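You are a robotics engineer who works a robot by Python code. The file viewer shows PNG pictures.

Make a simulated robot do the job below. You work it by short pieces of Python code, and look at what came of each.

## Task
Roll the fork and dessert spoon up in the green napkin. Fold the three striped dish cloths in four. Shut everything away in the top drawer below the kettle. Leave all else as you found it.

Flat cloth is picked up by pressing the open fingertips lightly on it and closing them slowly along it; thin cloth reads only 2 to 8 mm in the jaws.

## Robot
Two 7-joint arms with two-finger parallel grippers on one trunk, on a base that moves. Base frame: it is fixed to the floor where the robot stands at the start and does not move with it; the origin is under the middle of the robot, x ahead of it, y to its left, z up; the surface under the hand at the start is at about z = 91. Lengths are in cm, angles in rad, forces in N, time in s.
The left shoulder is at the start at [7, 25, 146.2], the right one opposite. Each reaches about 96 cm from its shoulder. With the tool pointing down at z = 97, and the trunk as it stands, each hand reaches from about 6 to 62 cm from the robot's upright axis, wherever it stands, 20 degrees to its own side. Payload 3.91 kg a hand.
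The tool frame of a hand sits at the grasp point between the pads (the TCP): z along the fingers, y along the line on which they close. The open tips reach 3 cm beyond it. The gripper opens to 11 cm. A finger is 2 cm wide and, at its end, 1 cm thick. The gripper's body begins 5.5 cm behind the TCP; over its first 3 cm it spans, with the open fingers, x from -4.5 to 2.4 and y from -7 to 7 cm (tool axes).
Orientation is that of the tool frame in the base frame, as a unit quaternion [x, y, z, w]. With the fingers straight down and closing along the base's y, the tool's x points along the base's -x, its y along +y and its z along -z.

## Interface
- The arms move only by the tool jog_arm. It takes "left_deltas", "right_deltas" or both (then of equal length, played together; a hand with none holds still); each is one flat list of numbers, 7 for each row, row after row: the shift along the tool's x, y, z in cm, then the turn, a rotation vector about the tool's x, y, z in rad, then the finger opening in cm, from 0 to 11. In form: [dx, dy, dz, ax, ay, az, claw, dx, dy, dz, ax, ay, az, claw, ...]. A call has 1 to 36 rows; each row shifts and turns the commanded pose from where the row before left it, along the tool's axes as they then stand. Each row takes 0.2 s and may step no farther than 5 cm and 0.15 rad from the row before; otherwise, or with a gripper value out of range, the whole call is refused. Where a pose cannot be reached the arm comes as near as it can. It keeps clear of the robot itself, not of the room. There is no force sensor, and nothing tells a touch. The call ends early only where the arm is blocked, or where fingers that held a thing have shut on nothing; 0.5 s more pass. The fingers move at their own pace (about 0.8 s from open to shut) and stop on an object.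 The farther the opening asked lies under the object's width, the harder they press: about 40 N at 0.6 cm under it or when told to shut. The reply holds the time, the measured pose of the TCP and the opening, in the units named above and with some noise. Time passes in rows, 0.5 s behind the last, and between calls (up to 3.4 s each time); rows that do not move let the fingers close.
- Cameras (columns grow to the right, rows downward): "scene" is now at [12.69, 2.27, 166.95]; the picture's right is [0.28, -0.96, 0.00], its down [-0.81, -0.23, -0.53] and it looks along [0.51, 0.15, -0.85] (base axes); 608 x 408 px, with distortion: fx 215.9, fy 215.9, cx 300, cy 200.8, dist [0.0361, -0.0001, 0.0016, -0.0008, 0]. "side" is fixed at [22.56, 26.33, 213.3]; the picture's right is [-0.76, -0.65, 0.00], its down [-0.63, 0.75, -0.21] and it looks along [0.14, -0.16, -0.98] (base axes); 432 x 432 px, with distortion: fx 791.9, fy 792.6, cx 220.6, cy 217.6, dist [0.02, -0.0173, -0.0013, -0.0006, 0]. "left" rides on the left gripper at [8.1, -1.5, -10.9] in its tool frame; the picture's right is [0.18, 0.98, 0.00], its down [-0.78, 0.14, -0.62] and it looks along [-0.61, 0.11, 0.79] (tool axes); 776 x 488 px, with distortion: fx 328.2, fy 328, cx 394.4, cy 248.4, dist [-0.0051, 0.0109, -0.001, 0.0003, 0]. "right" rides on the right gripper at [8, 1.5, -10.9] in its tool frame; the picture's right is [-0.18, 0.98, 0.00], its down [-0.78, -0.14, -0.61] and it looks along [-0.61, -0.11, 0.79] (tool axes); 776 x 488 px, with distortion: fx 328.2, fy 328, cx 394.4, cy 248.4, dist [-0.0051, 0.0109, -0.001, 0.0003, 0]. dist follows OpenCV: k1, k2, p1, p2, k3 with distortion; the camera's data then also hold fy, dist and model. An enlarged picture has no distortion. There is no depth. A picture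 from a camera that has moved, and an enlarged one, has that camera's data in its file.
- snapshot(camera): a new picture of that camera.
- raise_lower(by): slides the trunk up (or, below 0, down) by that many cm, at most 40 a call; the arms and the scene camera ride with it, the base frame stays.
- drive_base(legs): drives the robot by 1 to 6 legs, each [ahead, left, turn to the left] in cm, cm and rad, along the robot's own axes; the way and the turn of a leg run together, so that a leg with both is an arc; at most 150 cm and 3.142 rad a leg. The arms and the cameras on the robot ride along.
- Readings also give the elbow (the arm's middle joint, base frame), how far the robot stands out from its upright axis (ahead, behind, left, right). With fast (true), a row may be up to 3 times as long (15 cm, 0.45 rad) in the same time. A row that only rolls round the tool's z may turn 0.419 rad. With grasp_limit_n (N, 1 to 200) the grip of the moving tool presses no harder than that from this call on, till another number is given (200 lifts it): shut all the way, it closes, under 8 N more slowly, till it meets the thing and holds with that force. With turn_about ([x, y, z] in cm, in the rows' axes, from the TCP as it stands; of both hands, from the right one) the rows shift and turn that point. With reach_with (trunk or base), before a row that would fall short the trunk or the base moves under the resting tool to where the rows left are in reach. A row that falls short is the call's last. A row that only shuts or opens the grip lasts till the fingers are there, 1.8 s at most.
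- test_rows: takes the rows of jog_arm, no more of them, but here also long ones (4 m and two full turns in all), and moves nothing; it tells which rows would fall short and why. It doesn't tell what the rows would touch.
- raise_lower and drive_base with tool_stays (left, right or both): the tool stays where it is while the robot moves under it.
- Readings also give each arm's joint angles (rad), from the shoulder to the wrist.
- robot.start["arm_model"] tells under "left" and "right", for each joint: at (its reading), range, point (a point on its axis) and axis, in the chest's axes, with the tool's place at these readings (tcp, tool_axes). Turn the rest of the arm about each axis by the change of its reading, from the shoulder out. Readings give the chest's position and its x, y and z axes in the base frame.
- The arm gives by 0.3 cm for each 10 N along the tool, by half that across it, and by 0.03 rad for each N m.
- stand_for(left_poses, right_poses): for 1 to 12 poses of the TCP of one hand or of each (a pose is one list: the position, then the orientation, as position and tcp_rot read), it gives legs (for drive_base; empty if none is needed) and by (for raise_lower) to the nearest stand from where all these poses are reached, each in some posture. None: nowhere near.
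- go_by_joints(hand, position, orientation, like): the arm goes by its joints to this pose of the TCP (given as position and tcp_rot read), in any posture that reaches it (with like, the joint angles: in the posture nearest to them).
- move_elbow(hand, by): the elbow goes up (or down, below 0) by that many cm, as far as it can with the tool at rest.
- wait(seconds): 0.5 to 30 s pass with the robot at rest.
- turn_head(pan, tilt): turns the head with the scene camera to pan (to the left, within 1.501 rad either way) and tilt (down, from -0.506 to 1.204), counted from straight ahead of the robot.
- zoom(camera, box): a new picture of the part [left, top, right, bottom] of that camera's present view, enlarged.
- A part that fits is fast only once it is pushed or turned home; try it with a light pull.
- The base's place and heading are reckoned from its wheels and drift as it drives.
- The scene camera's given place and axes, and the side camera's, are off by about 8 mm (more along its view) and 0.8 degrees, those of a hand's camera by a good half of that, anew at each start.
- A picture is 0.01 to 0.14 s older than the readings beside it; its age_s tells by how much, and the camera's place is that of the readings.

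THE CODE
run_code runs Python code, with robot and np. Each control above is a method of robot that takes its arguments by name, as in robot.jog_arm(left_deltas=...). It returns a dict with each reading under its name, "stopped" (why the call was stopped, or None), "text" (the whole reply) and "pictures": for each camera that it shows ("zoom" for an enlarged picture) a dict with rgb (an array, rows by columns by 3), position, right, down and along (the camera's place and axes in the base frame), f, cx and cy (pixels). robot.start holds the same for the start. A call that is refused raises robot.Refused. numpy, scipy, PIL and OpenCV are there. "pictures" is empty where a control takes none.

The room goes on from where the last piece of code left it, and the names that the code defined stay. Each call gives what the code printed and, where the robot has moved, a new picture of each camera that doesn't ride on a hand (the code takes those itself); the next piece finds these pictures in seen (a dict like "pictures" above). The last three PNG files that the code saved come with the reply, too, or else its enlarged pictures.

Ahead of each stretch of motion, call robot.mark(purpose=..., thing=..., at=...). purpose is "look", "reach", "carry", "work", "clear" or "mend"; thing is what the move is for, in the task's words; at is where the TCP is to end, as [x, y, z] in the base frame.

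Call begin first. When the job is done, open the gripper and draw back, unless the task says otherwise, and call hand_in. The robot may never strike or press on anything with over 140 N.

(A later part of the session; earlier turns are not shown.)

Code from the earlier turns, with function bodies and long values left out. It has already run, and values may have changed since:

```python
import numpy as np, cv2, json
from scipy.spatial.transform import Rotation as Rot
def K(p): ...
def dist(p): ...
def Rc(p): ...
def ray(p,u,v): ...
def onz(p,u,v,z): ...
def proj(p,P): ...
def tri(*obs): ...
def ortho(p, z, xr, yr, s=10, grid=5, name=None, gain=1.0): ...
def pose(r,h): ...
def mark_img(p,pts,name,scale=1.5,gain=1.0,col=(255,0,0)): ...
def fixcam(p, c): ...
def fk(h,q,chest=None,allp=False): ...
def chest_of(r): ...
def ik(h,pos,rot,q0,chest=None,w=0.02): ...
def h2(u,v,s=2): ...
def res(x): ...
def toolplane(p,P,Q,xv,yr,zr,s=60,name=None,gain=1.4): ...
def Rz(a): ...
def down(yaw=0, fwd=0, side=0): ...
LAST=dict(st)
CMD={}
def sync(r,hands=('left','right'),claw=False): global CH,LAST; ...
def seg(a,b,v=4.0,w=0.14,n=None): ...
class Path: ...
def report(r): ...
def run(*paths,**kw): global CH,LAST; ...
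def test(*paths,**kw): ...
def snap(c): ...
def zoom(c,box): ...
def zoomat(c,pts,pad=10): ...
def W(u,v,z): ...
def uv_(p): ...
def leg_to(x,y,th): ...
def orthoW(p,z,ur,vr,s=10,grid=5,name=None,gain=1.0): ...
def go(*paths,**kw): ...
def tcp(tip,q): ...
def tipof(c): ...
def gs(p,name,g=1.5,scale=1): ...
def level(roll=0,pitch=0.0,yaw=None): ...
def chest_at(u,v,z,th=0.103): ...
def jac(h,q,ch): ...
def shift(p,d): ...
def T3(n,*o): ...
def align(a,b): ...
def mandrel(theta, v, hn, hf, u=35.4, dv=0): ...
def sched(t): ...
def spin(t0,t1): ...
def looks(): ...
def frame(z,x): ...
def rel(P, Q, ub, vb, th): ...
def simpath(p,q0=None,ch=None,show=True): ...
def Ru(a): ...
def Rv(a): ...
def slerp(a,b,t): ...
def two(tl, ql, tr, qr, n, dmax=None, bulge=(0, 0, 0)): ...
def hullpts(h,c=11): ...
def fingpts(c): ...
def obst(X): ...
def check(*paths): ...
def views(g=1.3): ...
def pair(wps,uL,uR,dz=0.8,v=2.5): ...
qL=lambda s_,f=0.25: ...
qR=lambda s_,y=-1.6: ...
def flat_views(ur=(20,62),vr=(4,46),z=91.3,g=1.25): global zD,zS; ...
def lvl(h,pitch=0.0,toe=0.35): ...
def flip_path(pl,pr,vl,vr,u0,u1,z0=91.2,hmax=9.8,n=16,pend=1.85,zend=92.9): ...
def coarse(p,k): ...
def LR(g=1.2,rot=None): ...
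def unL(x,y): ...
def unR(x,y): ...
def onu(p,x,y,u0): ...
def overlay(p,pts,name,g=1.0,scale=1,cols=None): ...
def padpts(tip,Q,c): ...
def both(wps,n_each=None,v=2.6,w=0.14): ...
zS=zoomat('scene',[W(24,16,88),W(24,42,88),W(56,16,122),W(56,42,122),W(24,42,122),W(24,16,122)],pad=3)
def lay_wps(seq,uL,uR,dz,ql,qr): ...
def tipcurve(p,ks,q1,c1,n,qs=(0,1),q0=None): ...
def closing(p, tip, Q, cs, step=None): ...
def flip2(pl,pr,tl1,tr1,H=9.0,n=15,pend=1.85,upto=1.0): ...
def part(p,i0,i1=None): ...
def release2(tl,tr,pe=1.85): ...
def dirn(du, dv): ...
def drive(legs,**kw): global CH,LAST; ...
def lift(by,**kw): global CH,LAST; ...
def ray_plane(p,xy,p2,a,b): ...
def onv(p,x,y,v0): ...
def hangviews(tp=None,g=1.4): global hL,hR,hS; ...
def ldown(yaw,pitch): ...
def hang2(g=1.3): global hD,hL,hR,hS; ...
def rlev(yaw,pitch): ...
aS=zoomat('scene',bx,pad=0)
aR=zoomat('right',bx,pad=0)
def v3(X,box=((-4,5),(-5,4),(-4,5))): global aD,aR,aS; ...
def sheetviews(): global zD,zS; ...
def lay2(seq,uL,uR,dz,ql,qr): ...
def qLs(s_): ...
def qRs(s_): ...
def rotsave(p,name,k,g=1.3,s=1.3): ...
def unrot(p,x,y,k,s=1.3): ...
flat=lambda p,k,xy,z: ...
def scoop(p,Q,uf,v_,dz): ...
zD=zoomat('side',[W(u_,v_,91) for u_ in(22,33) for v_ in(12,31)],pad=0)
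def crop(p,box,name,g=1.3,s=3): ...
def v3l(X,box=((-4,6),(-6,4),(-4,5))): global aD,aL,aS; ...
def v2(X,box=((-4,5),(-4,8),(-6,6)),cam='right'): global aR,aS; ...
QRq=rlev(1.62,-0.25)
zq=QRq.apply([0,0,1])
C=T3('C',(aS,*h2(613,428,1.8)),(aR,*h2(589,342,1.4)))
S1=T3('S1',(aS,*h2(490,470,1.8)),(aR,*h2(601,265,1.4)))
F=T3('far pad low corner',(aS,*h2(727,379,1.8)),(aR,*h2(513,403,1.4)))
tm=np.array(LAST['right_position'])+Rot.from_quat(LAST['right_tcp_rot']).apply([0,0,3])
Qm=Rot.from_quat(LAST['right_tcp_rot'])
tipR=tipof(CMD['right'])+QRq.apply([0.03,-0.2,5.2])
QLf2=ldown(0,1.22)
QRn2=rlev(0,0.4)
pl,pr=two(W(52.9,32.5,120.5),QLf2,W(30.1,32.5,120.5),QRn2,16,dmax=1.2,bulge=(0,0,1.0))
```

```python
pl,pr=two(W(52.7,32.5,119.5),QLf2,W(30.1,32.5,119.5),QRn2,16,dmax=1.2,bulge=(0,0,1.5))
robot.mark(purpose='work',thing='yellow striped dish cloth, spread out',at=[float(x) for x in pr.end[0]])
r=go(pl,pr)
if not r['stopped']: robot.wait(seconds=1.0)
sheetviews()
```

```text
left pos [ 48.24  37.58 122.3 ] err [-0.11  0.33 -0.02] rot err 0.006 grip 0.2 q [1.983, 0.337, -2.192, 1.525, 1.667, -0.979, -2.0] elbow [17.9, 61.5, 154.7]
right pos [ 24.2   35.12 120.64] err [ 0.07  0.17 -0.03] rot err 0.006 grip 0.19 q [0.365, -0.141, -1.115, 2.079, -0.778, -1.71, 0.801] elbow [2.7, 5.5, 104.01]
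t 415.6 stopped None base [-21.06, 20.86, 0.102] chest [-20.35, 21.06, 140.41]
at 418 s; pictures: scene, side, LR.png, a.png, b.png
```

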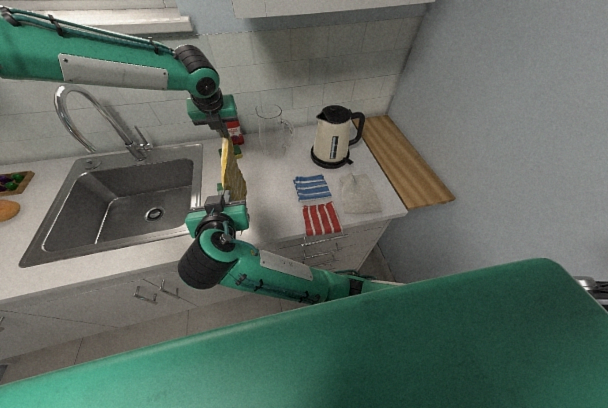

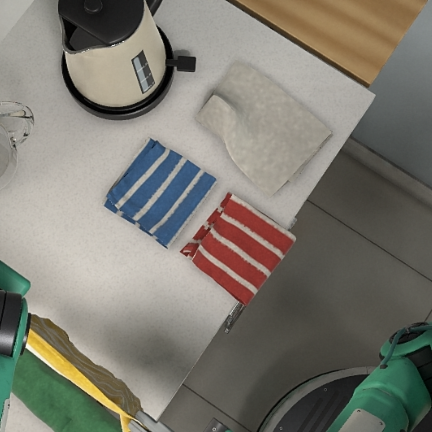

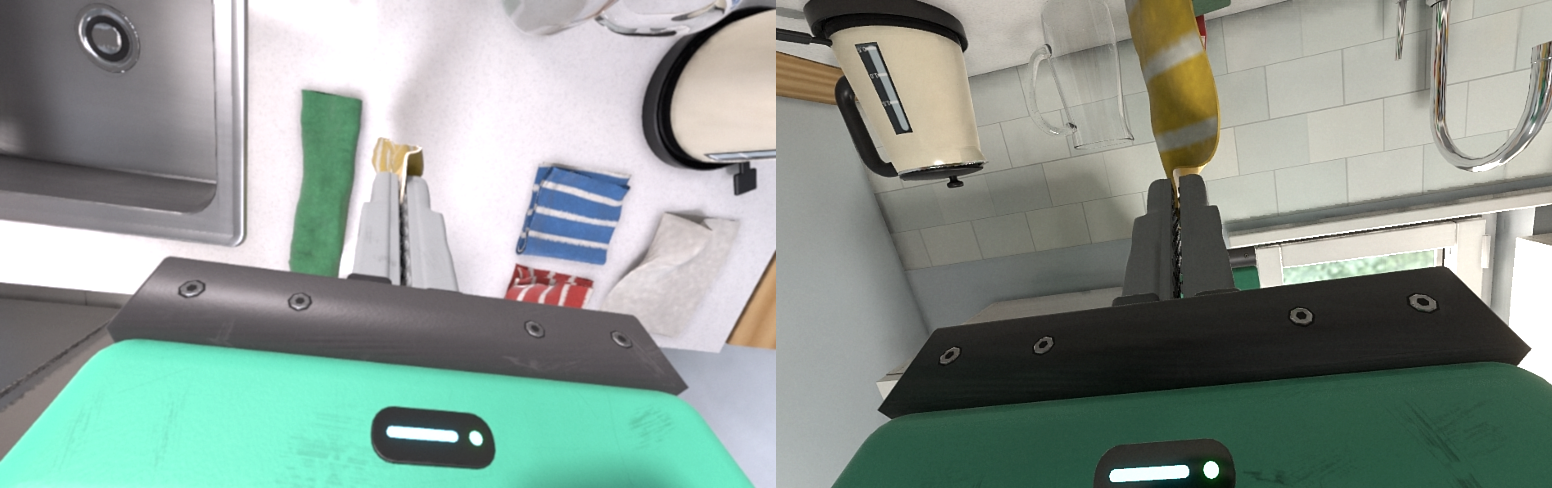

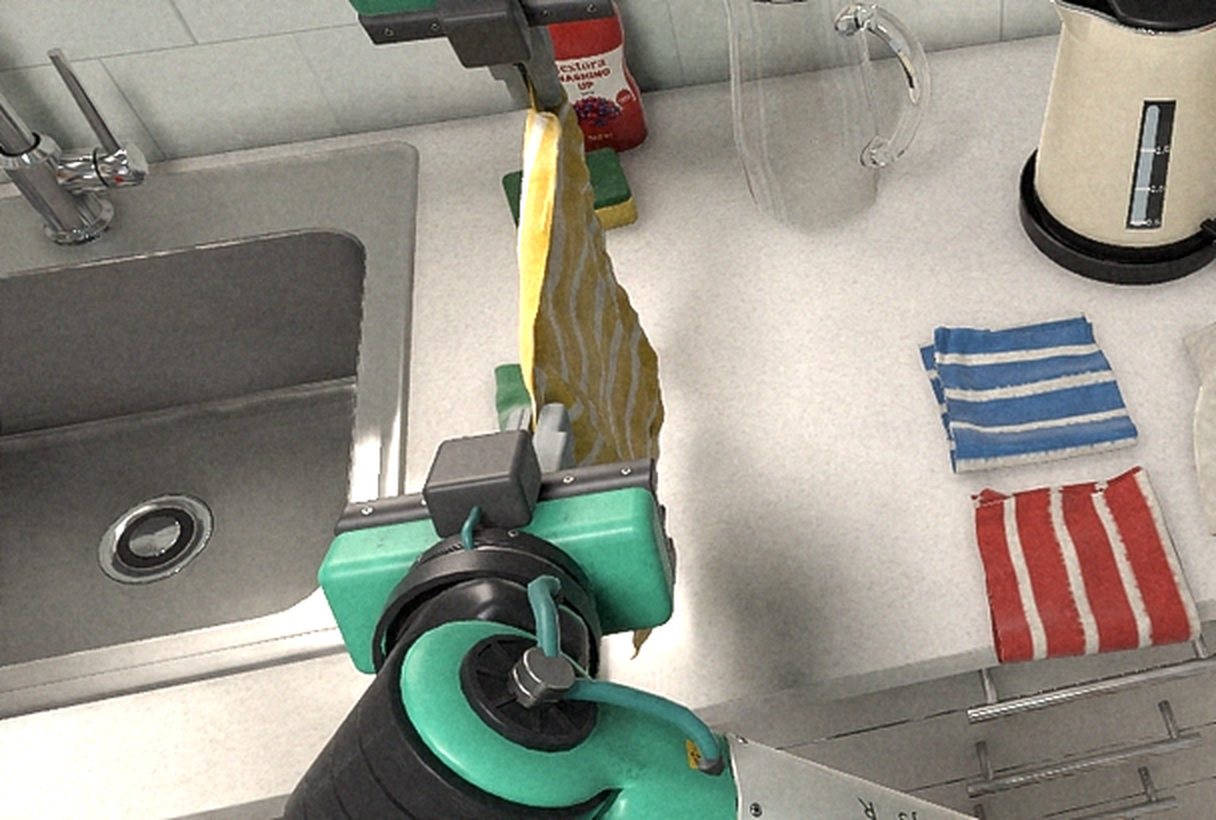

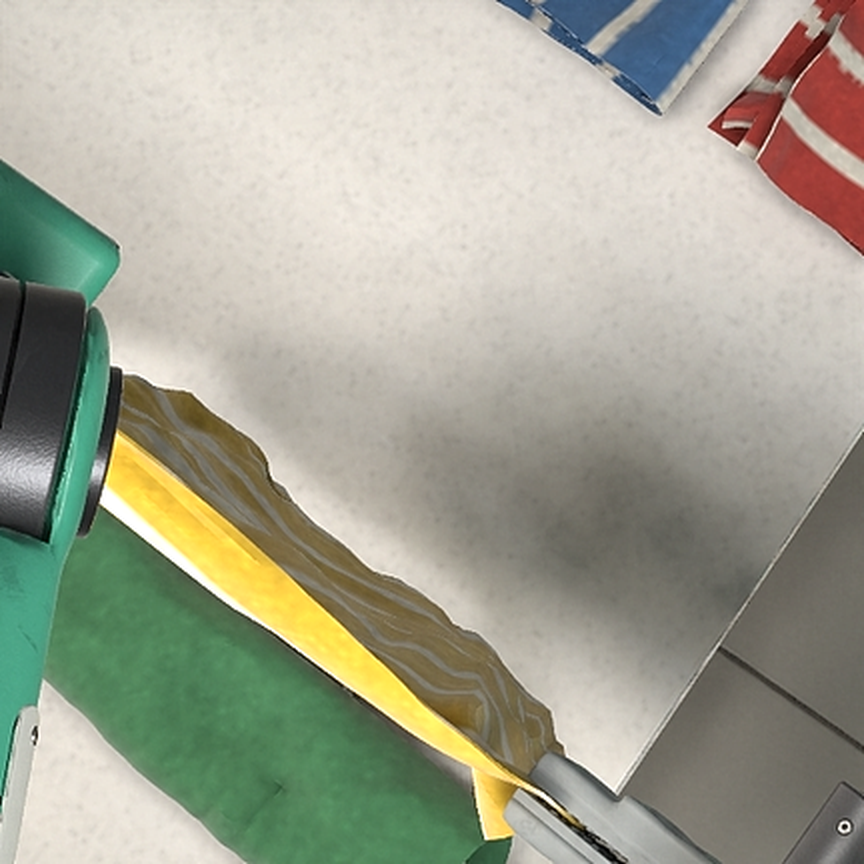

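```python
for z in(94.3,94.8,95.3):
    print(z,uv_(onz(zS,*h2(635,657,2),z)).round(1),uv_(onz(zS,*h2(658,358,2),z)).round(1))
print('edge scene',uv_(onz(zS,*h2(800,682,2),91)).round(1),'edge side',uv_(onz(zD,*h2(650,752,2),91)).round(1))
print('red near',uv_(onz(zS,*h2(1100,650,2),91)).round(1))
aL=zoom('left',[330,100,480,220]); gs(aL,'a.png',0.9,1)
aR=zoom('right',[300,0,520,230]); gs(aR,'b.png',1.4,1)
seq=[(33,116.6),(32,114.3),(27,112.5),(21,111),(17.7,107.3),(16,102.8)]
flp=[(19.2,100.3),(22,97.4),(24.1,95),(25.6,93)]
for pit in(1.22,1.4):
    ql=ldown(0,pit); qr=rlev(0,0.4)
    wp=lay2(seq,52.0,29.3,-0.4,ql,qr)
    wp+=[(W(52,v_,z_-0.4),Ru(-a)*ql,W(29.3,v_,z_),Ru(-b)*rlev(0,0.35)) for (v_,z_),a,b in zip(flp,[0.2,0.4,0.5,0.5],[0.4,0.85,1.2,1.45])]
    pl,pr=both(wp); print(len(pl.L)); test(pl,pr); check(pl,pr)
simpath(pl); simpath(pr)
```

```text
94.3 [31.5 34.  94.3] [55.4 31.2 94.3]
94.8 [31.2 33.9 94.8] [54.9 31.1 94.8]
95.3 [31.  33.8 95.3] [54.5 31.1 95.3]
edge scene [29.5 24.4 91. ] edge side [29.2 31.1 91. ]
red near [27.9  5.2 91. ]
25
every row is in reach
left {'counter': 4.5}
right {'counter': 6.5}
between 19.1
25
every row is in reach
left {'counter': 5.2}
right {'counter': 6.5}
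between 20.4
[ 1.93  0.33 -2.17  1.45  1.75 -1.03 -2.1 ] e0.0 elbow [ 25.  59. 153.] wrist [ 47.  33. 139.]
[ 1.8   0.18 -2.15  1.29  1.81 -1.05 -2.12] e0.0 elbow [ 27.  54. 148.] wrist [ 48.  27. 134.]
[ 1.68 -0.04 -2.14  1.08  1.81 -1.04 -2.08] e0.0 elbow [ 28.  45. 144.] wrist [ 48.  18. 129.]
[ 1.55  0.08 -2.12  1.11  1.78 -0.81 -2.13] e0.0 elbow [ 28.  49. 139.] wrist [ 48.  24. 121.]
[ 1.42  0.25 -2.02  1.15  1.84 -0.63 -2.33] e0.0 elbow [ 27.  56. 134.] wrist [ 48.  32. 116.]
[ 1.32  0.32 -1.95  1.11  1.9  -0.59 -2.5 ] e0.0 elbow [ 25.  59. 130.] wrist [ 48.  36. 112.]
[ 0.35 -0.12 -1.13  2.06 -0.78 -1.68  0.83] e0.0 elbow [  3.   5. 104.] wrist [  9.  33. 127.]
[ 0.26  0.07 -1.12  2.14 -0.76 -1.58  0.93] e0.0 elbow [ -0.  -3. 102.] wrist [  9.  27. 121.]
[ 0.17  0.35 -1.05  2.22 -0.7  -1.42  1.05] e0.0 elbow [ -4. -14. 103.] wrist [  9.  18. 116.]
[ 0.18  0.3  -1.18  1.97 -0.93 -1.45  0.92] e0.0 elbow [ -4. -12. 103.] wrist [  9.  22. 107.]
[ 0.25  0.16 -1.32  1.68 -1.09 -1.61  0.56] e0.0 elbow [ -1.  -7. 102.] wrist [  9.  29. 101.]
[ 0.3   0.05 -1.42  1.38 -1.2  -1.7   0.3 ] e0.0 elbow [  0.  -2. 102.] wrist [ 9. 33. 94.]
at 418 s; pictures: scene, side, a.png, b.png
```

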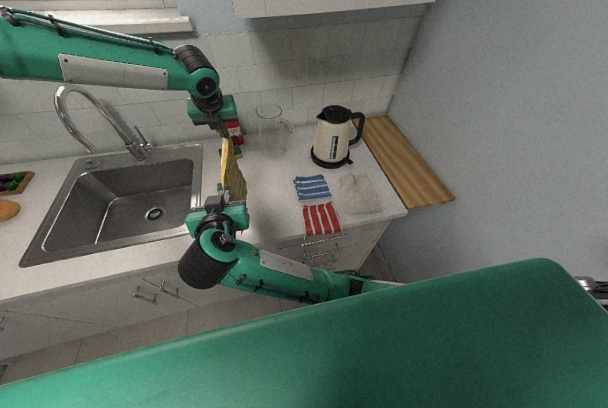

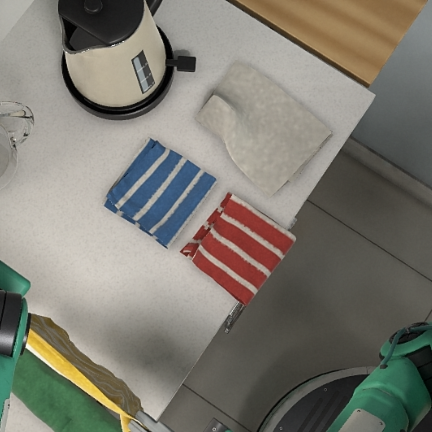

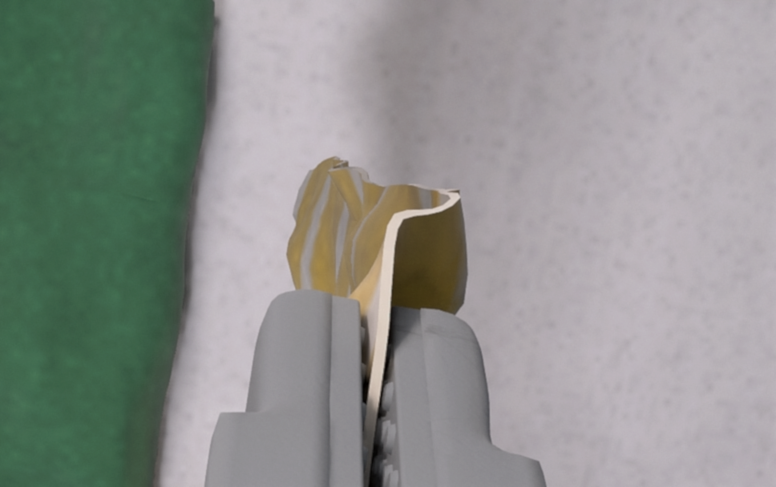

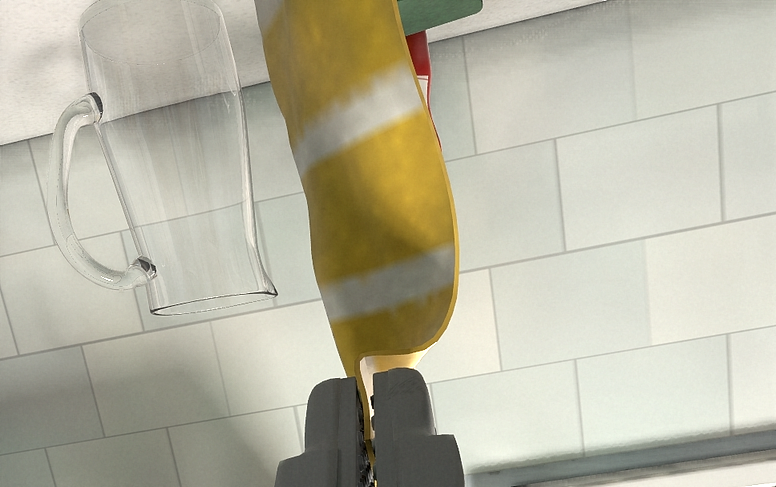

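```python
am=robot.start['arm_model']['right']
js=am['joints'] if isinstance(am,dict) and 'joints' in am else am
try: print([j['range'] for j in js])
except Exception as e: print(am)
def laypath(pL,pR,pR2,rolls,uL=51.9,uR=28.7):
    ql=ldown(0,pL); qr=rlev(0,pR)
    wp=lay2(seq,uL,uR,-0.4,ql,qr)
    wp+=[(W(uL,v_,z_-0.4),Ru(-a)*ql,W(uR,v_,z_),Ru(-b)*rlev(0,pp)) for (v_,z_),a,b,pp in zip(flp,[0.2,0.4,0.5,0.5],rolls,np.linspace(pR,pR2,5)[1:])]
    return wp
for pR,pR2,rl in[(1.0,1.0,[0.2,0.4,0.5,0.5]),(0.9,0.9,[0.2,0.4,0.6,0.7]),(0.9,0.6,[0.3,0.6,0.8,1.0])]:
    pl,pr=both(laypath(1.42,pR,pR2,rl)); print(pR,pR2,len(pl.L)); test(pl,pr); check(pl,pr); simpath(pr)
```

```text
{'at': [0.56112, 0.4201, -0.9437, 2.11185, 0.76341, -2.00905, 1.19974], 'range': [[-1.15192, 2.96706], [-0.40143, 2.56563], [-2.56563, 2.56563], [0.03491, 2.51327], [-2.86234, 2.86234], [-2.00713, 2.00713], [-3.00197, 3.00197]], 'point': [[6.56, -17.62, 0.03], [6.56, -25.18, 0.02], [12.41, -30.06, -9.24], [27.43, -39.97, -30.79], [32.8, -29.92, -27.01], [40.98, -8.71, -16.24], [41.06, -8.71, -21.73]], 'axis': [[0.0, -1.0, -0.0012], [-0.8451, 0.0006, -0.5347], [0.4882, -0.4069, -0.7721], [0.5563, -0.5365, 0.6345], [0.325, 0.8433, 0.4281], [0.9307, -0.3655, 0.0135], [0.0141, -0.001, -0.9999]], 'slides': [False, False, False, False, False, False, False], 'tcp': [41.25, -8.73, -35.23], 'tool_axes': [[-0.9999, 0.0031, -0.0141], [0.0031, 1.0, -0.001], [0.0141, -0.001, -0.9999]]}
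1.0 1.0 23
right hand would fall short: row 3, 4, 5 (row 3: the arm would meet the robot's body; short by 0.2 cm and 0.052 rad; another posture of the arm reaches the last pose; with reach_with the robot looks for a place from which the rows are in reach)
left {'counter': 5.3}
right {'counter': 6.8}
between 16.9
[ 0.36 -0.19 -1.06  2.07 -0.7  -1.77  0.74] e0.0 elbow [  3.   7. 104.] wrist [ 11.  33. 130.]
[ 0.3  -0.4  -0.81  1.99 -0.53 -2.01  0.53] e0.9 elbow [  0.  15. 106.] wrist [ 17.  33. 134.]
[ 0.23 -0.28 -0.75  2.1  -0.47 -1.98  0.48] e0.0 elbow [ -2.  10. 104.] wrist [ 17.  27. 131.]
[ 0.14 -0.13 -0.63  2.22 -0.37 -1.91  0.42] e0.0 elbow [ -5.   4. 102.] wrist [ 17.  19. 128.]
[ 0.04 -0.03 -0.65  2.12 -0.41 -1.73  0.46] e0.0 elbow [ -8.   0. 101.] wrist [ 17.  19. 120.]
[ 0.12 -0.11 -0.87  1.77 -0.71 -1.79  0.53] e0.0 elbow [ -6.   4. 101.] wrist [ 17.  31. 113.]
[ 0.13 -0.16 -0.9   1.62 -0.75 -1.75  0.6 ] e0.0 elbow [ -5.   6. 102.] wrist [ 17.  34. 109.]
0.9 0.9 22
right hand would fall short: row 4 (row 4: the arm would meet the robot's body; short by 0.5 cm and 0.122 rad; another posture of the arm reaches the last pose; with reach_with the robot looks for a place from which the rows are in reach)
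left {'counter': 5.3}
right {'counter': 5.5}
between 17.7
[ 0.36 -0.19 -1.06  2.07 -0.69 -1.78  0.74] e0.0 elbow [  3.   7. 104.] wrist [ 11.  33. 130.]
[ 0.31 -0.29 -0.89  2.02 -0.5  -1.96  0.63] e0.0 elbow [  1.  11. 105.] wrist [ 15.  32. 132.]
[ 0.24 -0.14 -0.81  2.17 -0.43 -1.92  0.58] e0.0 elbow [ -1.   5. 103.] wrist [ 15.  25. 129.]
[ 0.12  0.04 -0.7   2.25 -0.33 -1.78  0.57] e0.0 elbow [ -5.  -2. 101.] wrist [ 15.  18. 125.]
[ 0.1   0.05 -0.82  2.06 -0.5  -1.71  0.6 ] e0.0 elbow [ -6.  -3. 101.] wrist [ 15.  23. 117.]
[ 0.19 -0.07 -1.02  1.67 -0.77 -1.82  0.6 ] e0.0 elbow [ -3.   2. 102.] wrist [ 15.  34. 109.]
[ 0.21 -0.12 -1.06  1.53 -0.82 -1.83  0.62] e0.0 elbow [ -2.   4. 102.] wrist [ 15.  37. 106.]
0.9 0.6 25
right hand would fall short: row 4 (row 4: the arm would meet the robot's body; short by 0.5 cm and 0.122 rad; another posture of the arm reaches the last pose; with reach_with the robot looks for a place from which the rows are in reach)
left {'counter': 5.3}
right {'counter': 6.3}
between 17.9
[ 0.36 -0.19 -1.06  2.07 -0.69 -1.78  0.74] e0.0 elbow [  3.   7. 104.] wrist [ 11.  33. 130.]
[ 0.29 -0.25 -0.87  2.06 -0.49 -1.95  0.62] e0.0 elbow [  1.   9. 104.] wrist [ 15.  30. 131.]
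[ 0.2  -0.06 -0.75  2.24 -0.38 -1.9   0.55] e0.0 elbow [ -2.   2. 102.] wrist [ 15.  21. 128.]
[ 0.07  0.1  -0.75  2.16 -0.41 -1.66  0.6 ] e0.0 elbow [ -8.  -5. 101.] wrist [ 15.  19. 119.]
[ 0.16  0.02 -1.05  1.8  -0.84 -1.74  0.58] e0.0 elbow [ -4.  -1. 101.] wrist [ 13.  30. 110.]
[ 0.23 -0.04 -1.24  1.46 -1.05 -1.75  0.55] e0.0 elbow [ -2.   1. 102.] wrist [ 11.  36. 100.]
at 418 s; pictures: scene, side
```

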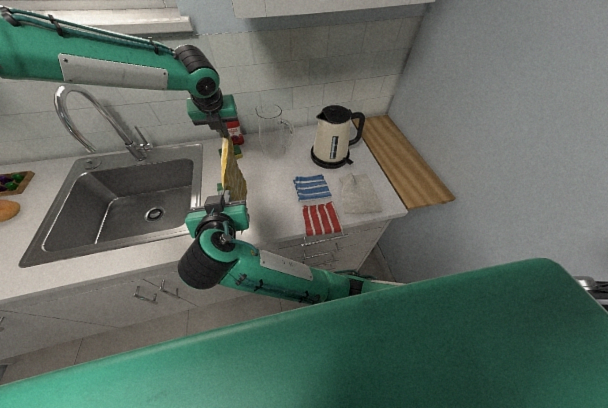

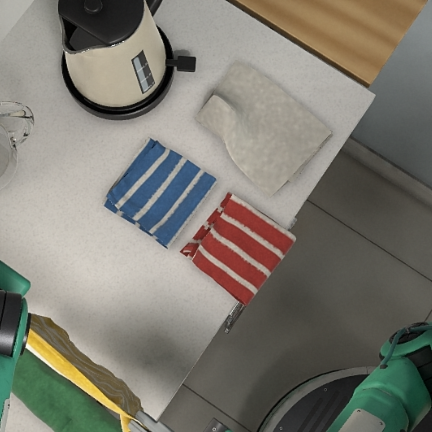

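```python
def laypath(uL,uR,pR,rR,pL=1.42):
    ql=ldown(0,pL); wp=[]
    rL=[0,0,-0.1,-0.15,-0.05,0,0.2,0.4,0.5,0.5]
    for (v_,z_),a,pp,b in zip(seq+flp,rL,pR,rR):
        wp.append((W(uL,v_,z_-0.4),Ru(-a)*ql,W(uR,v_,z_),Ru(-b)*rlev(0,pp)))
    return wp
wp=laypath(51.9,28.9,[0.75,0.9,1.0,1.0,1.0,1.0,1.0,1.0,0.95,0.95],[-0.2,-0.3,-0.35,-0.3,-0.15,0,0.2,0.4,0.55,0.6])
pl,pr=both(wp); print(len(pl.L)); test(pl,pr); check(pl,pr); simpath(pr); simpath(pl)
```

```text
22
every row is in reach
left {'counter': 5.3}
right {'counter': 6.0}
between 16.6
[ 0.34 -0.17 -1.05  2.09 -0.68 -1.73  0.79] e0.0 elbow [  2.   6. 104.] wrist [ 11.  32. 129.]
[ 0.23 -0.24 -0.79  2.13 -0.32 -1.78  0.75] e0.0 elbow [ -2.   9. 103.] wrist [ 15.  27. 131.]
[ 0.17 -0.15 -0.61  2.24 -0.12 -1.82  0.66] e0.0 elbow [ -3.   5. 102.] wrist [ 17.  19. 129.]
[ 0.12  0.02 -0.58  2.26 -0.13 -1.8   0.58] e0.0 elbow [ -5.  -2. 101.] wrist [ 17.  15. 126.]
[ 0.15  0.03 -0.8   2.03 -0.42 -1.81  0.59] e0.0 elbow [ -4.  -2. 101.] wrist [ 17.  23. 118.]
[ 0.23 -0.06 -1.02  1.68 -0.67 -1.85  0.64] e0.0 elbow [ -2.   2. 102.] wrist [ 16.  33. 110.]
[ 0.24 -0.1  -1.05  1.57 -0.7  -1.84  0.67] e0.0 elbow [ -1.   4. 102.] wrist [ 16.  36. 108.]
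[ 1.94  0.33 -2.17  1.46  1.73 -1.01 -2.08] e0.0 elbow [ 24.  59. 153.] wrist [ 46.  33. 140.]
[ 1.84  0.29 -2.15  1.35  1.83 -1.07 -2.18] e0.0 elbow [ 26.  58. 150.] wrist [ 49.  32. 136.]
[ 1.79  0.07 -2.17  1.2   1.82 -1.15 -2.11] e0.0 elbow [ 27.  49. 148.] wrist [ 49.  22. 133.]
[ 1.68 -0.07 -2.15  1.03  1.82 -1.1  -2.1 ] e0.0 elbow [ 28.  44. 143.] wrist [ 49.  17. 129.]
[ 1.54  0.08 -2.11  1.09  1.8  -0.83 -2.16] e0.0 elbow [ 28.  49. 138.] wrist [ 49.  24. 121.]
[ 1.35  0.3  -1.95  1.12  1.91 -0.62 -2.48] e0.0 elbow [ 26.  58. 131.] wrist [ 49.  35. 114.]
[ 1.31  0.31 -1.94  1.09  1.92 -0.62 -2.53] e0.0 elbow [ 25.  58. 130.] wrist [ 49.  36. 112.]
at 418 s; pictures: scene, side
```

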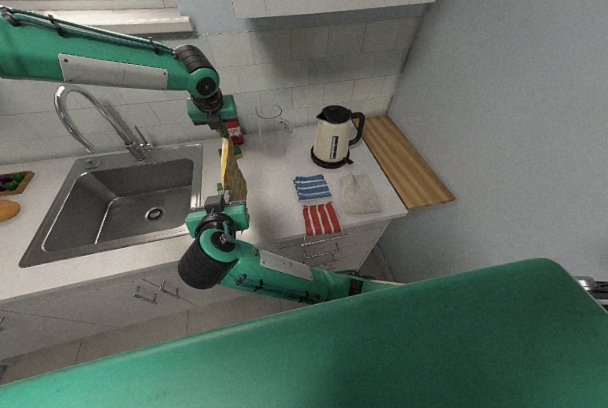

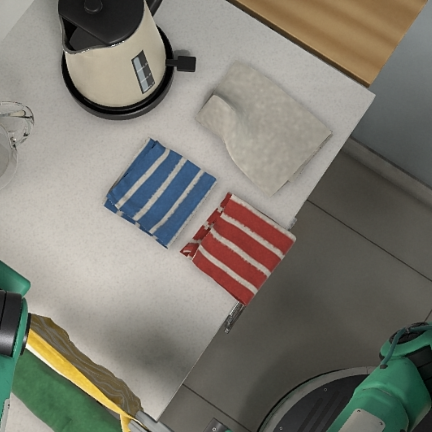

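```python
uL,uR=52.0,28.9
wp=laypath(uL,uR,[0.88,0.95,1.0,1.0,1.0,1.0,1.0,1.0,0.95,0.95],[-0.25,-0.3,-0.35,-0.3,-0.15,0,0.2,0.4,0.55,0.6])
wp[0]=(W(uL,32.8,117.0),wp[0][1],W(uR,32.8,117.4),wp[0][3])
pl,pr=both(wp[:1])
robot.mark(purpose='work',thing='yellow striped dish cloth, first fold',at=[float(x) for x in pr.end[0]])
r=go(pl,pr)
sheetviews()
```

```text
left pos [ 48.28  37.77 119.96] err [ 0.07  0.23 -0.01] rot err 0.006 grip 0.2 q [1.894, 0.318, -2.136, 1.379, 1.854, -1.11, -2.192] elbow [19.31, 60.89, 151.6]
right pos [ 23.93  34.45 119.52] err [ 0.12 -0.19 -0.12] rot err 0.005 grip 0.19 q [0.45, -0.159, -0.92, 2.135, -0.192, -1.944, 0.956] elbow [5.9, 6.29, 105.6]
t 420.6 stopped None base [-21.06, 20.86, 0.102] chest [-20.31, 21.0, 140.38]
at 421 s; pictures: scene, side, LR.png, a.png, b.png
```

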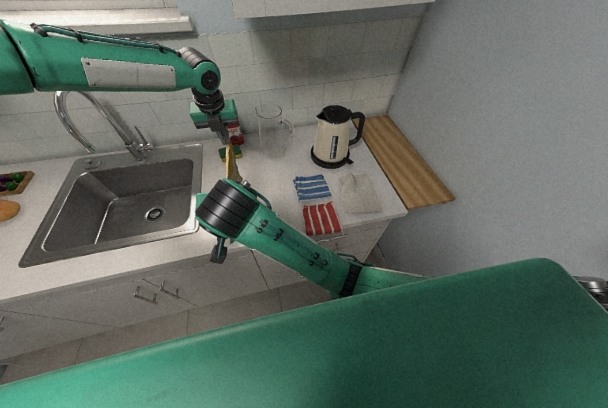

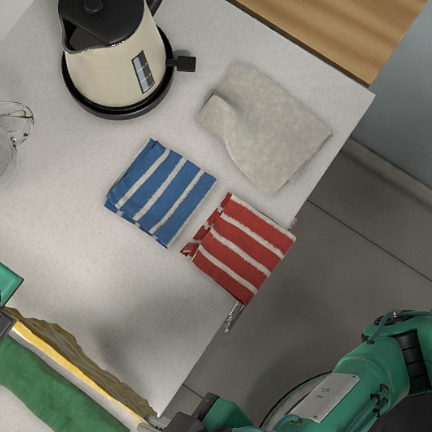

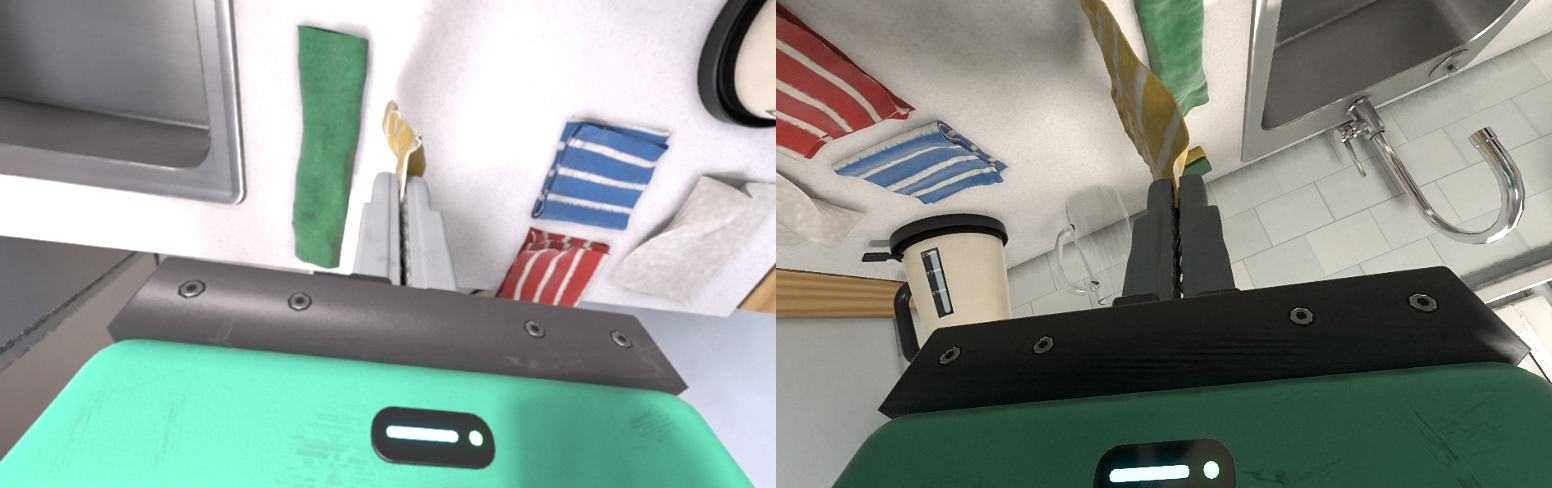

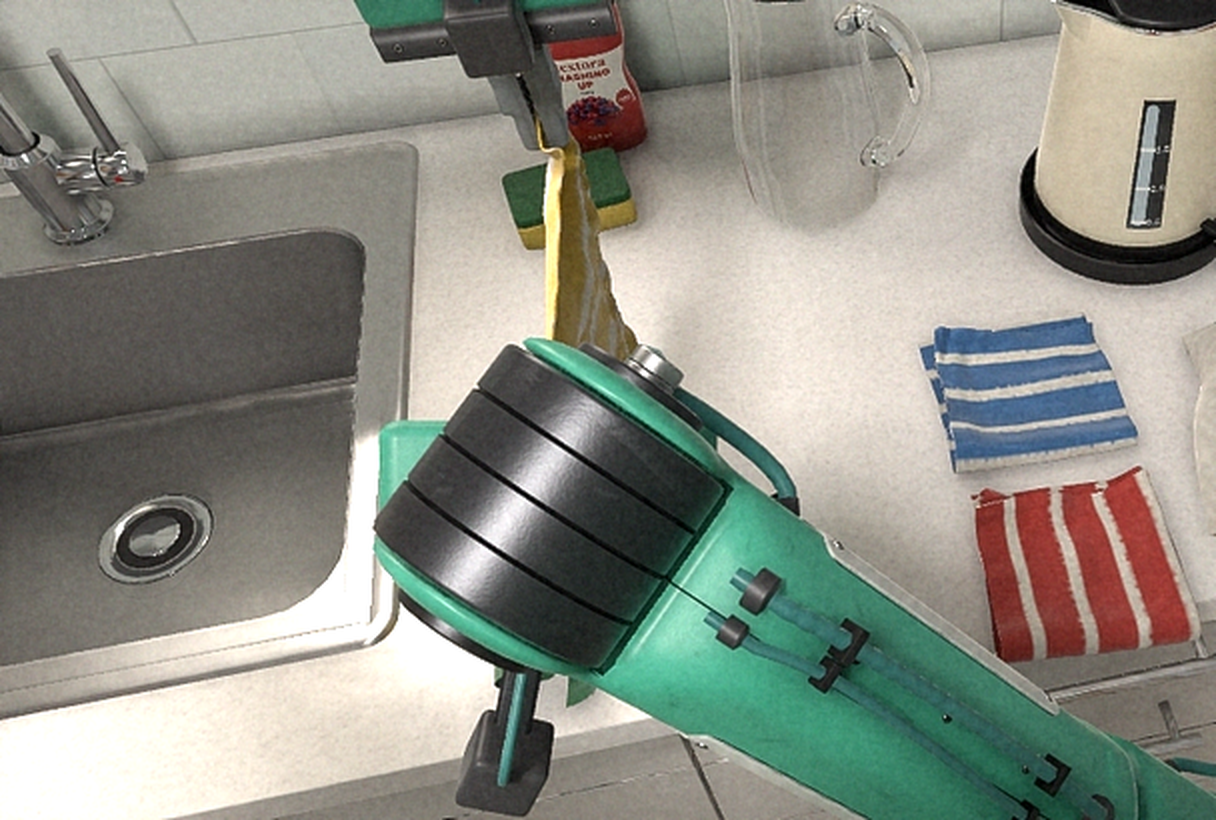

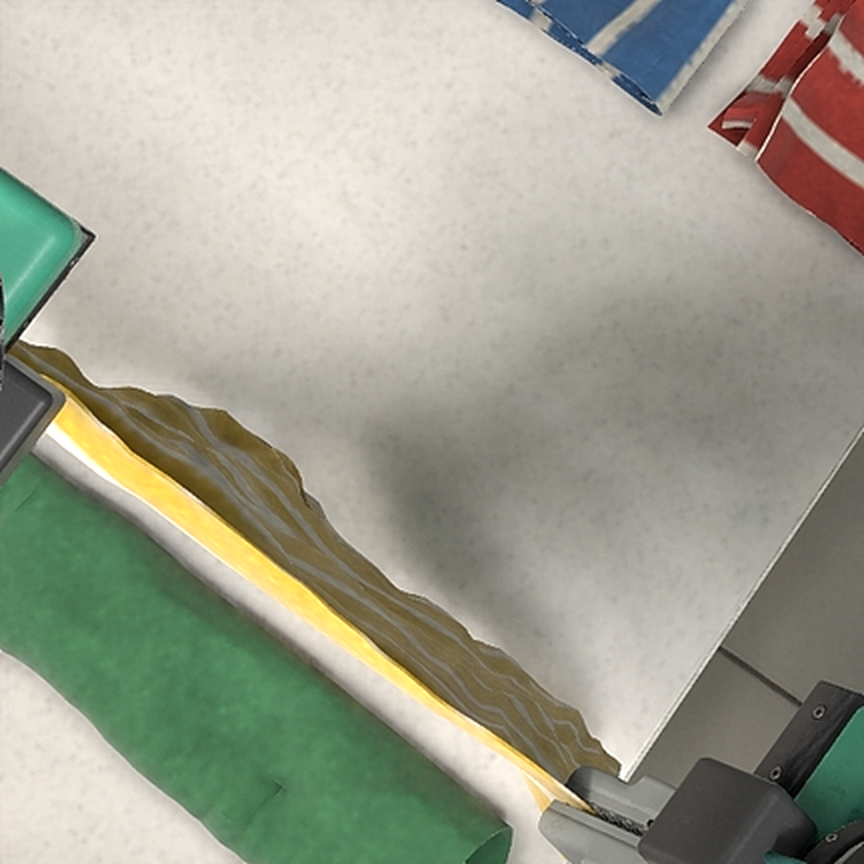

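```python
pL_=snap('left'); pR_=snap('right')
print('far',uv_(onz(pL_,392,101,92.0)).round(1))
print('near side',uv_(onz(zD,*h2(620,770,2),92.5)).round(1))
aR=zoom('right',[260,0,460,130]); gs(aR,'b.png',1.5,1)
aL=zoom('left',[340,80,460,190]); gs(aL,'a.png',0.9,1)
aD=zoom('side',[250,340,350,432]); gs(aD,'c.png',1.2,1.6)
```

```text
far [53.6 33.  92. ]
near side [29.6 32.1 92.5]
at 421 s; pictures: b.png, a.png, c.png
```

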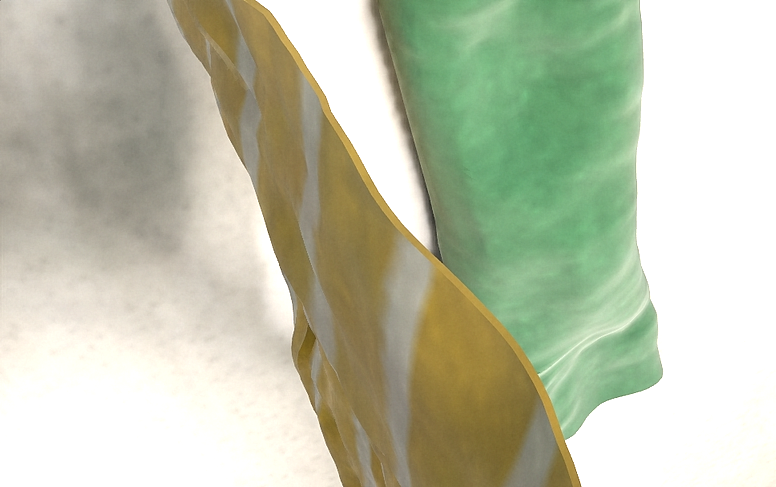

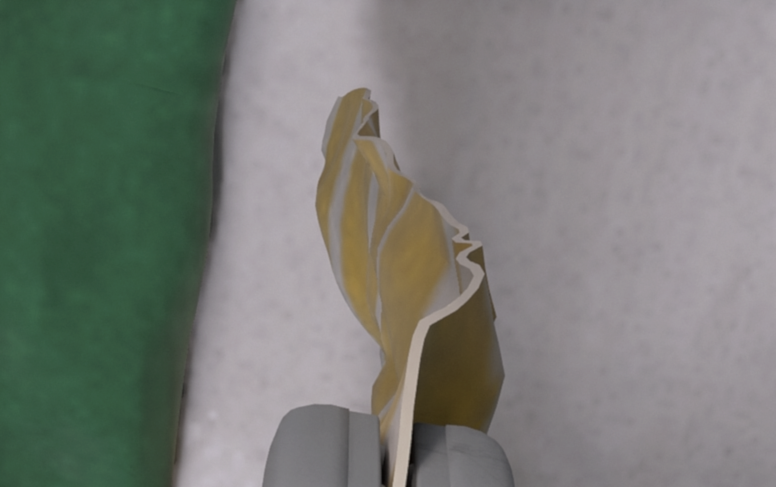

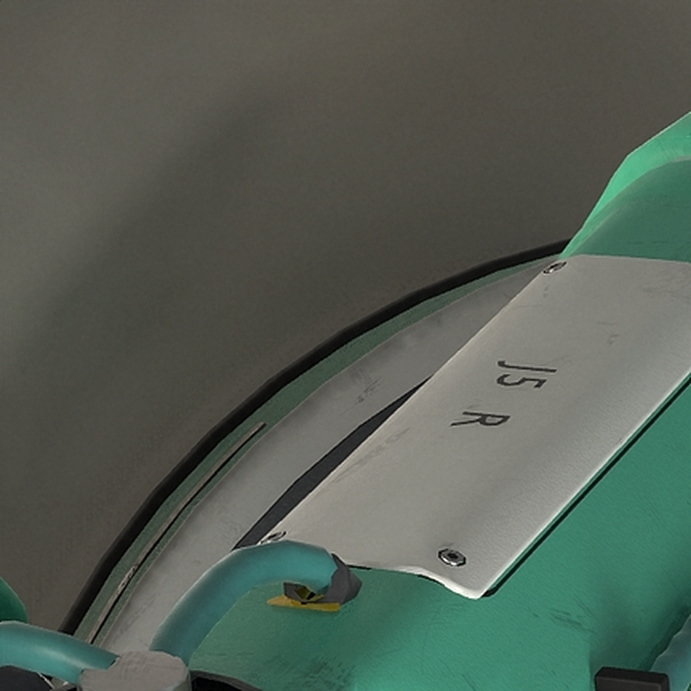

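```python
pl,pr=both(wp[1:6],v=2.2)
r=go(pl,pr)
flat_views(ur=(22,60),vr=(6,42)); LR(1.2)
```

```text
left pos [ 49.91  20.9  105.3 ] err [ 0.11  0.08 -0.07] rot err 0.010 grip 0.2 q [1.588, -0.096, -2.157, 0.967, 1.796, -1.031, -2.098] elbow [23.69, 44.91, 140.19]
right pos [ 25.73  18.21 105.17] err [ 0.09 -0.31 -0.15] rot err 0.003 grip 0.19 q [0.223, 0.246, -0.785, 2.196, -0.086, -1.778, 0.801] elbow [-0.61, -10.7, 102.8]
t 424.3 stopped None base [-21.06, 20.86, 0.102] chest [-20.36, 20.81, 140.59]
at 424 s; pictures: scene, side, o1.png, o2.png, LR.png
```

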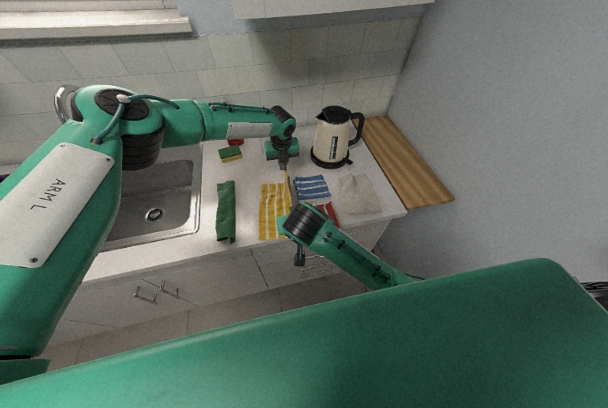

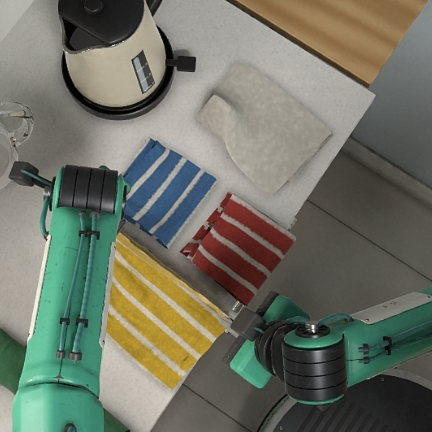

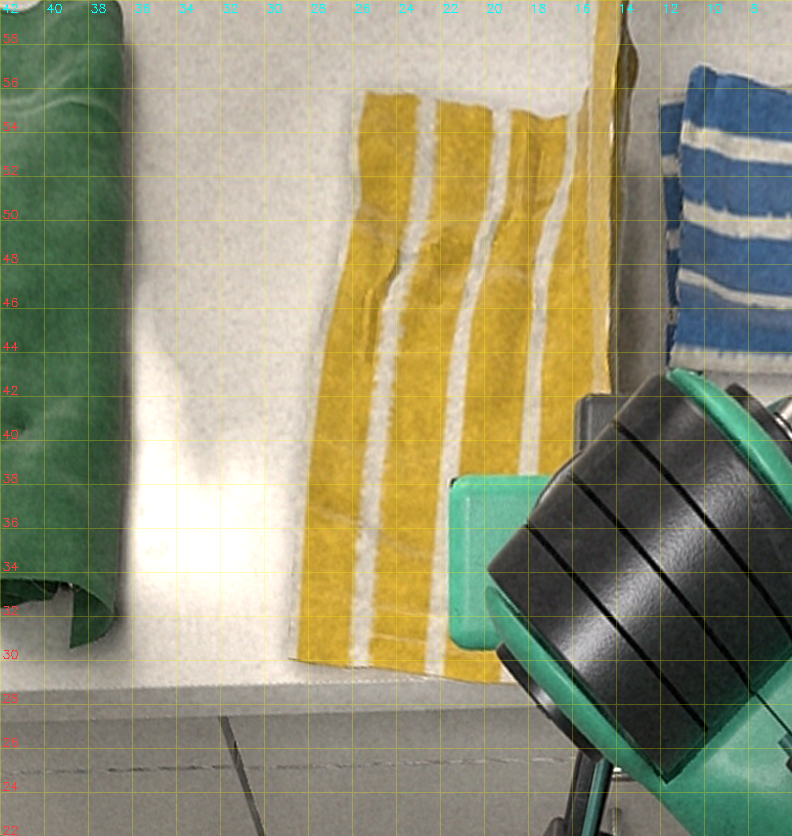

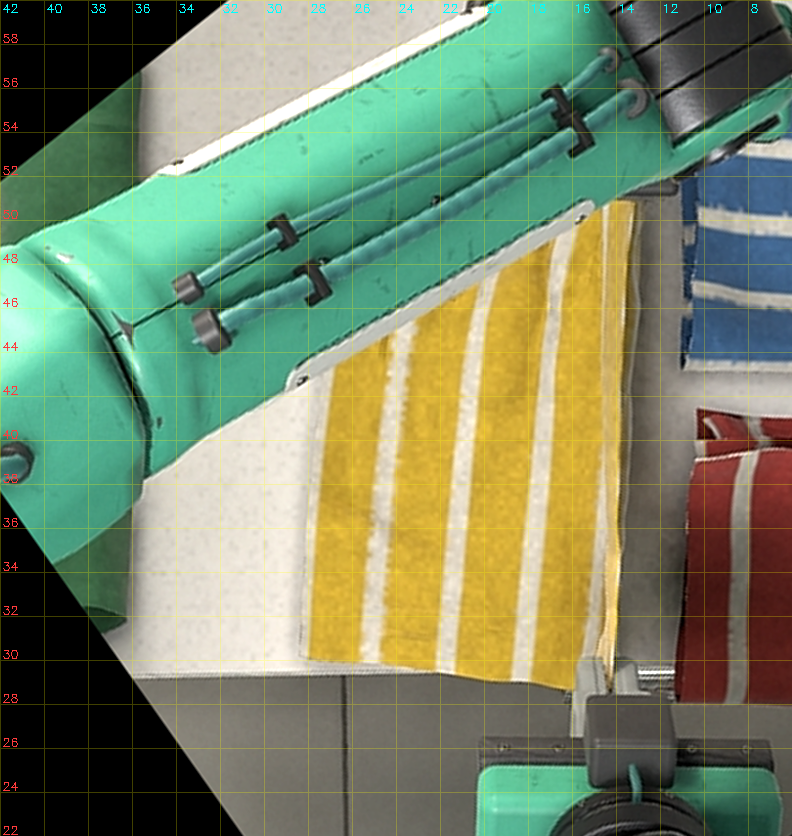

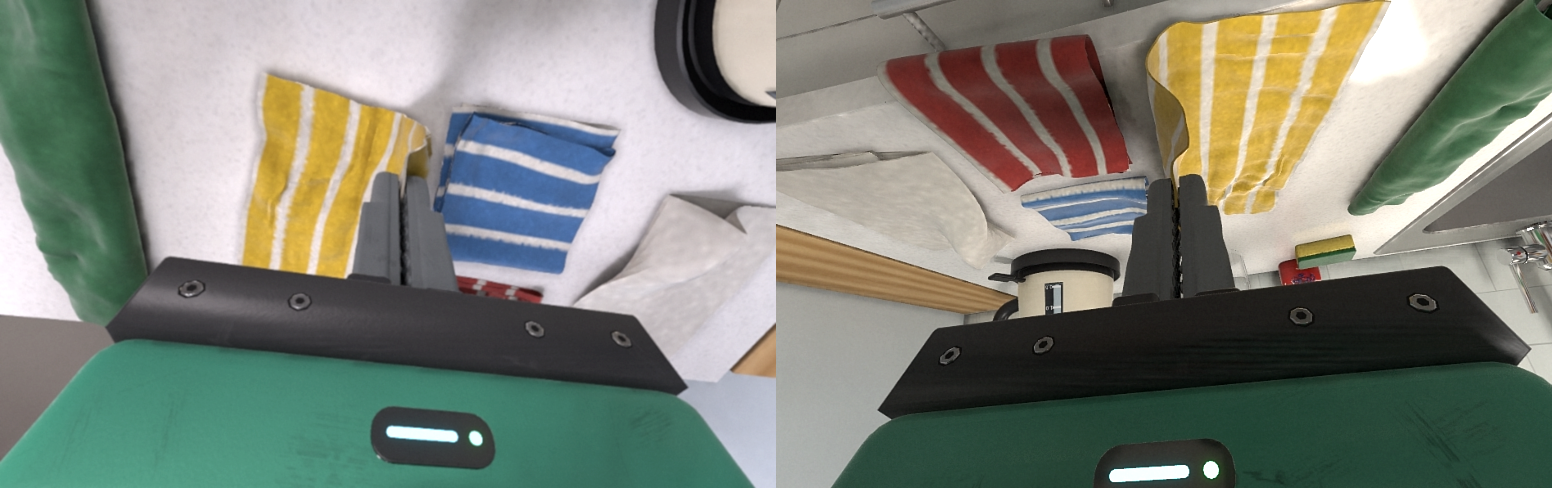

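```python
pL_=snap('left'); pR_=snap('right')
FL=uv_(onz(pL_,268,72,90.8)); FR=uv_(onz(pR_,612,2,91.3)); print('far free (left told)',FL.round(1),'near free (right told)',FR.round(1))
print('far side edge',uv_(onz(pL_,358,103,90.8)).round(1),'near side edge',uv_(onz(pR_,440,22,91.3)).round(1))
orthoW(pL_,90.8,(40,60),(8,32),s=30,grid=2,name='o1.png',gain=0.95)
orthoW(pR_,91.3,(24,44),(8,32),s=30,grid=2,name='o2.png',gain=1.2)
```

```text
far free (left told) [55.2 25.6 90.8] near free (right told) [31.  29.  91.3]
far side edge [54.4 19.1 90.8] near side edge [29.8 19.  91.3]
at 424 s; pictures: o1.png, o2.png
```

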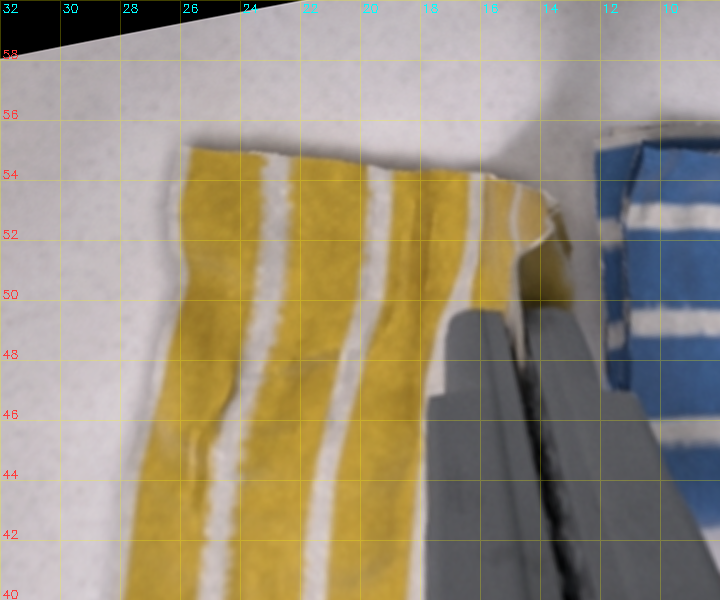

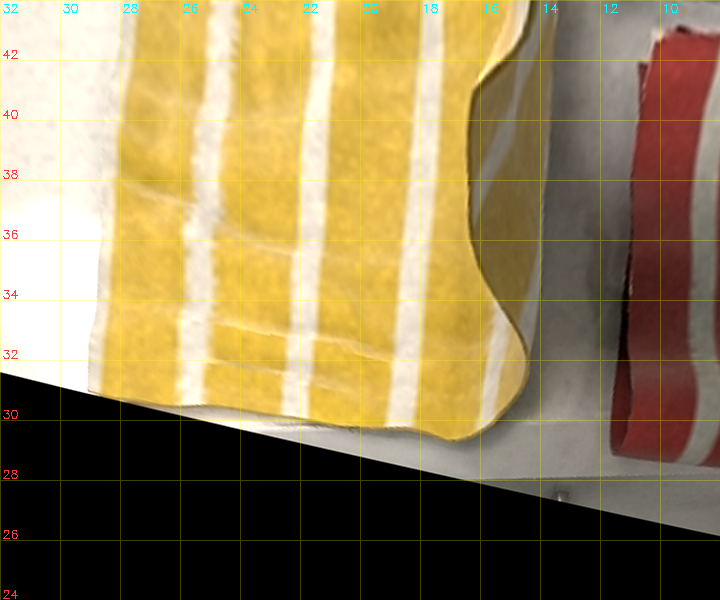

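```python
def qL3(s_,yaw=0): return Rz(yaw)*Ru(-s_)*ldown(0,1.42)
def qR3(s_,yaw=0,p=0.95): return Rz(yaw)*Ru(-s_)*rlev(0,p)
wf=[(W(52.3,18.6,99.9),qL3(0.2,-0.03),W(29.7,19.4,100.3),qR3(0.2,-0.03,1.0)),
    (W(52.7,20.8,97.0),qL3(0.4,-0.06),W(30.5,22.4,97.4),qR3(0.4,-0.06,1.0)),
    (W(53.0,22.7,94.7),qL3(0.55,-0.09),W(31.2,24.6,95.1),qR3(0.55,-0.09)),
    (W(53.2,24.0,92.9),qL3(0.62,-0.1),W(31.6,26.0,93.3),qR3(0.65,-0.1))]
pl,pr=both(wf,v=2.2); check(pl,pr)
r=go(pl,pr)
flat_views(ur=(22,60),vr=(6,42)); LR(1.2)
```

```text
left {'counter': 4.4}
right {'counter': 4.4}
between 16.0
left pos [50.36 31.   95.3 ] err [ 0.12  0.34 -0.01] rot err 0.003 grip 0.2 q [1.216, 0.295, -1.759, 0.958, 2.051, -0.721, -2.85] elbow [18.79, 59.7, 126.6]
right pos [27.33 30.25 95.12] err [ 0.08 -0.12 -0.12] rot err 0.005 grip 0.19 q [0.36, -0.134, -1.084, 1.445, -0.613, -1.936, 0.764] elbow [2.58, 5.2, 103.81]
t 426.9 stopped None base [-21.06, 20.86, 0.102] chest [-20.33, 21.01, 140.38]
at 427 s; pictures: scene, side, o1.png, o2.png, LR.png
```

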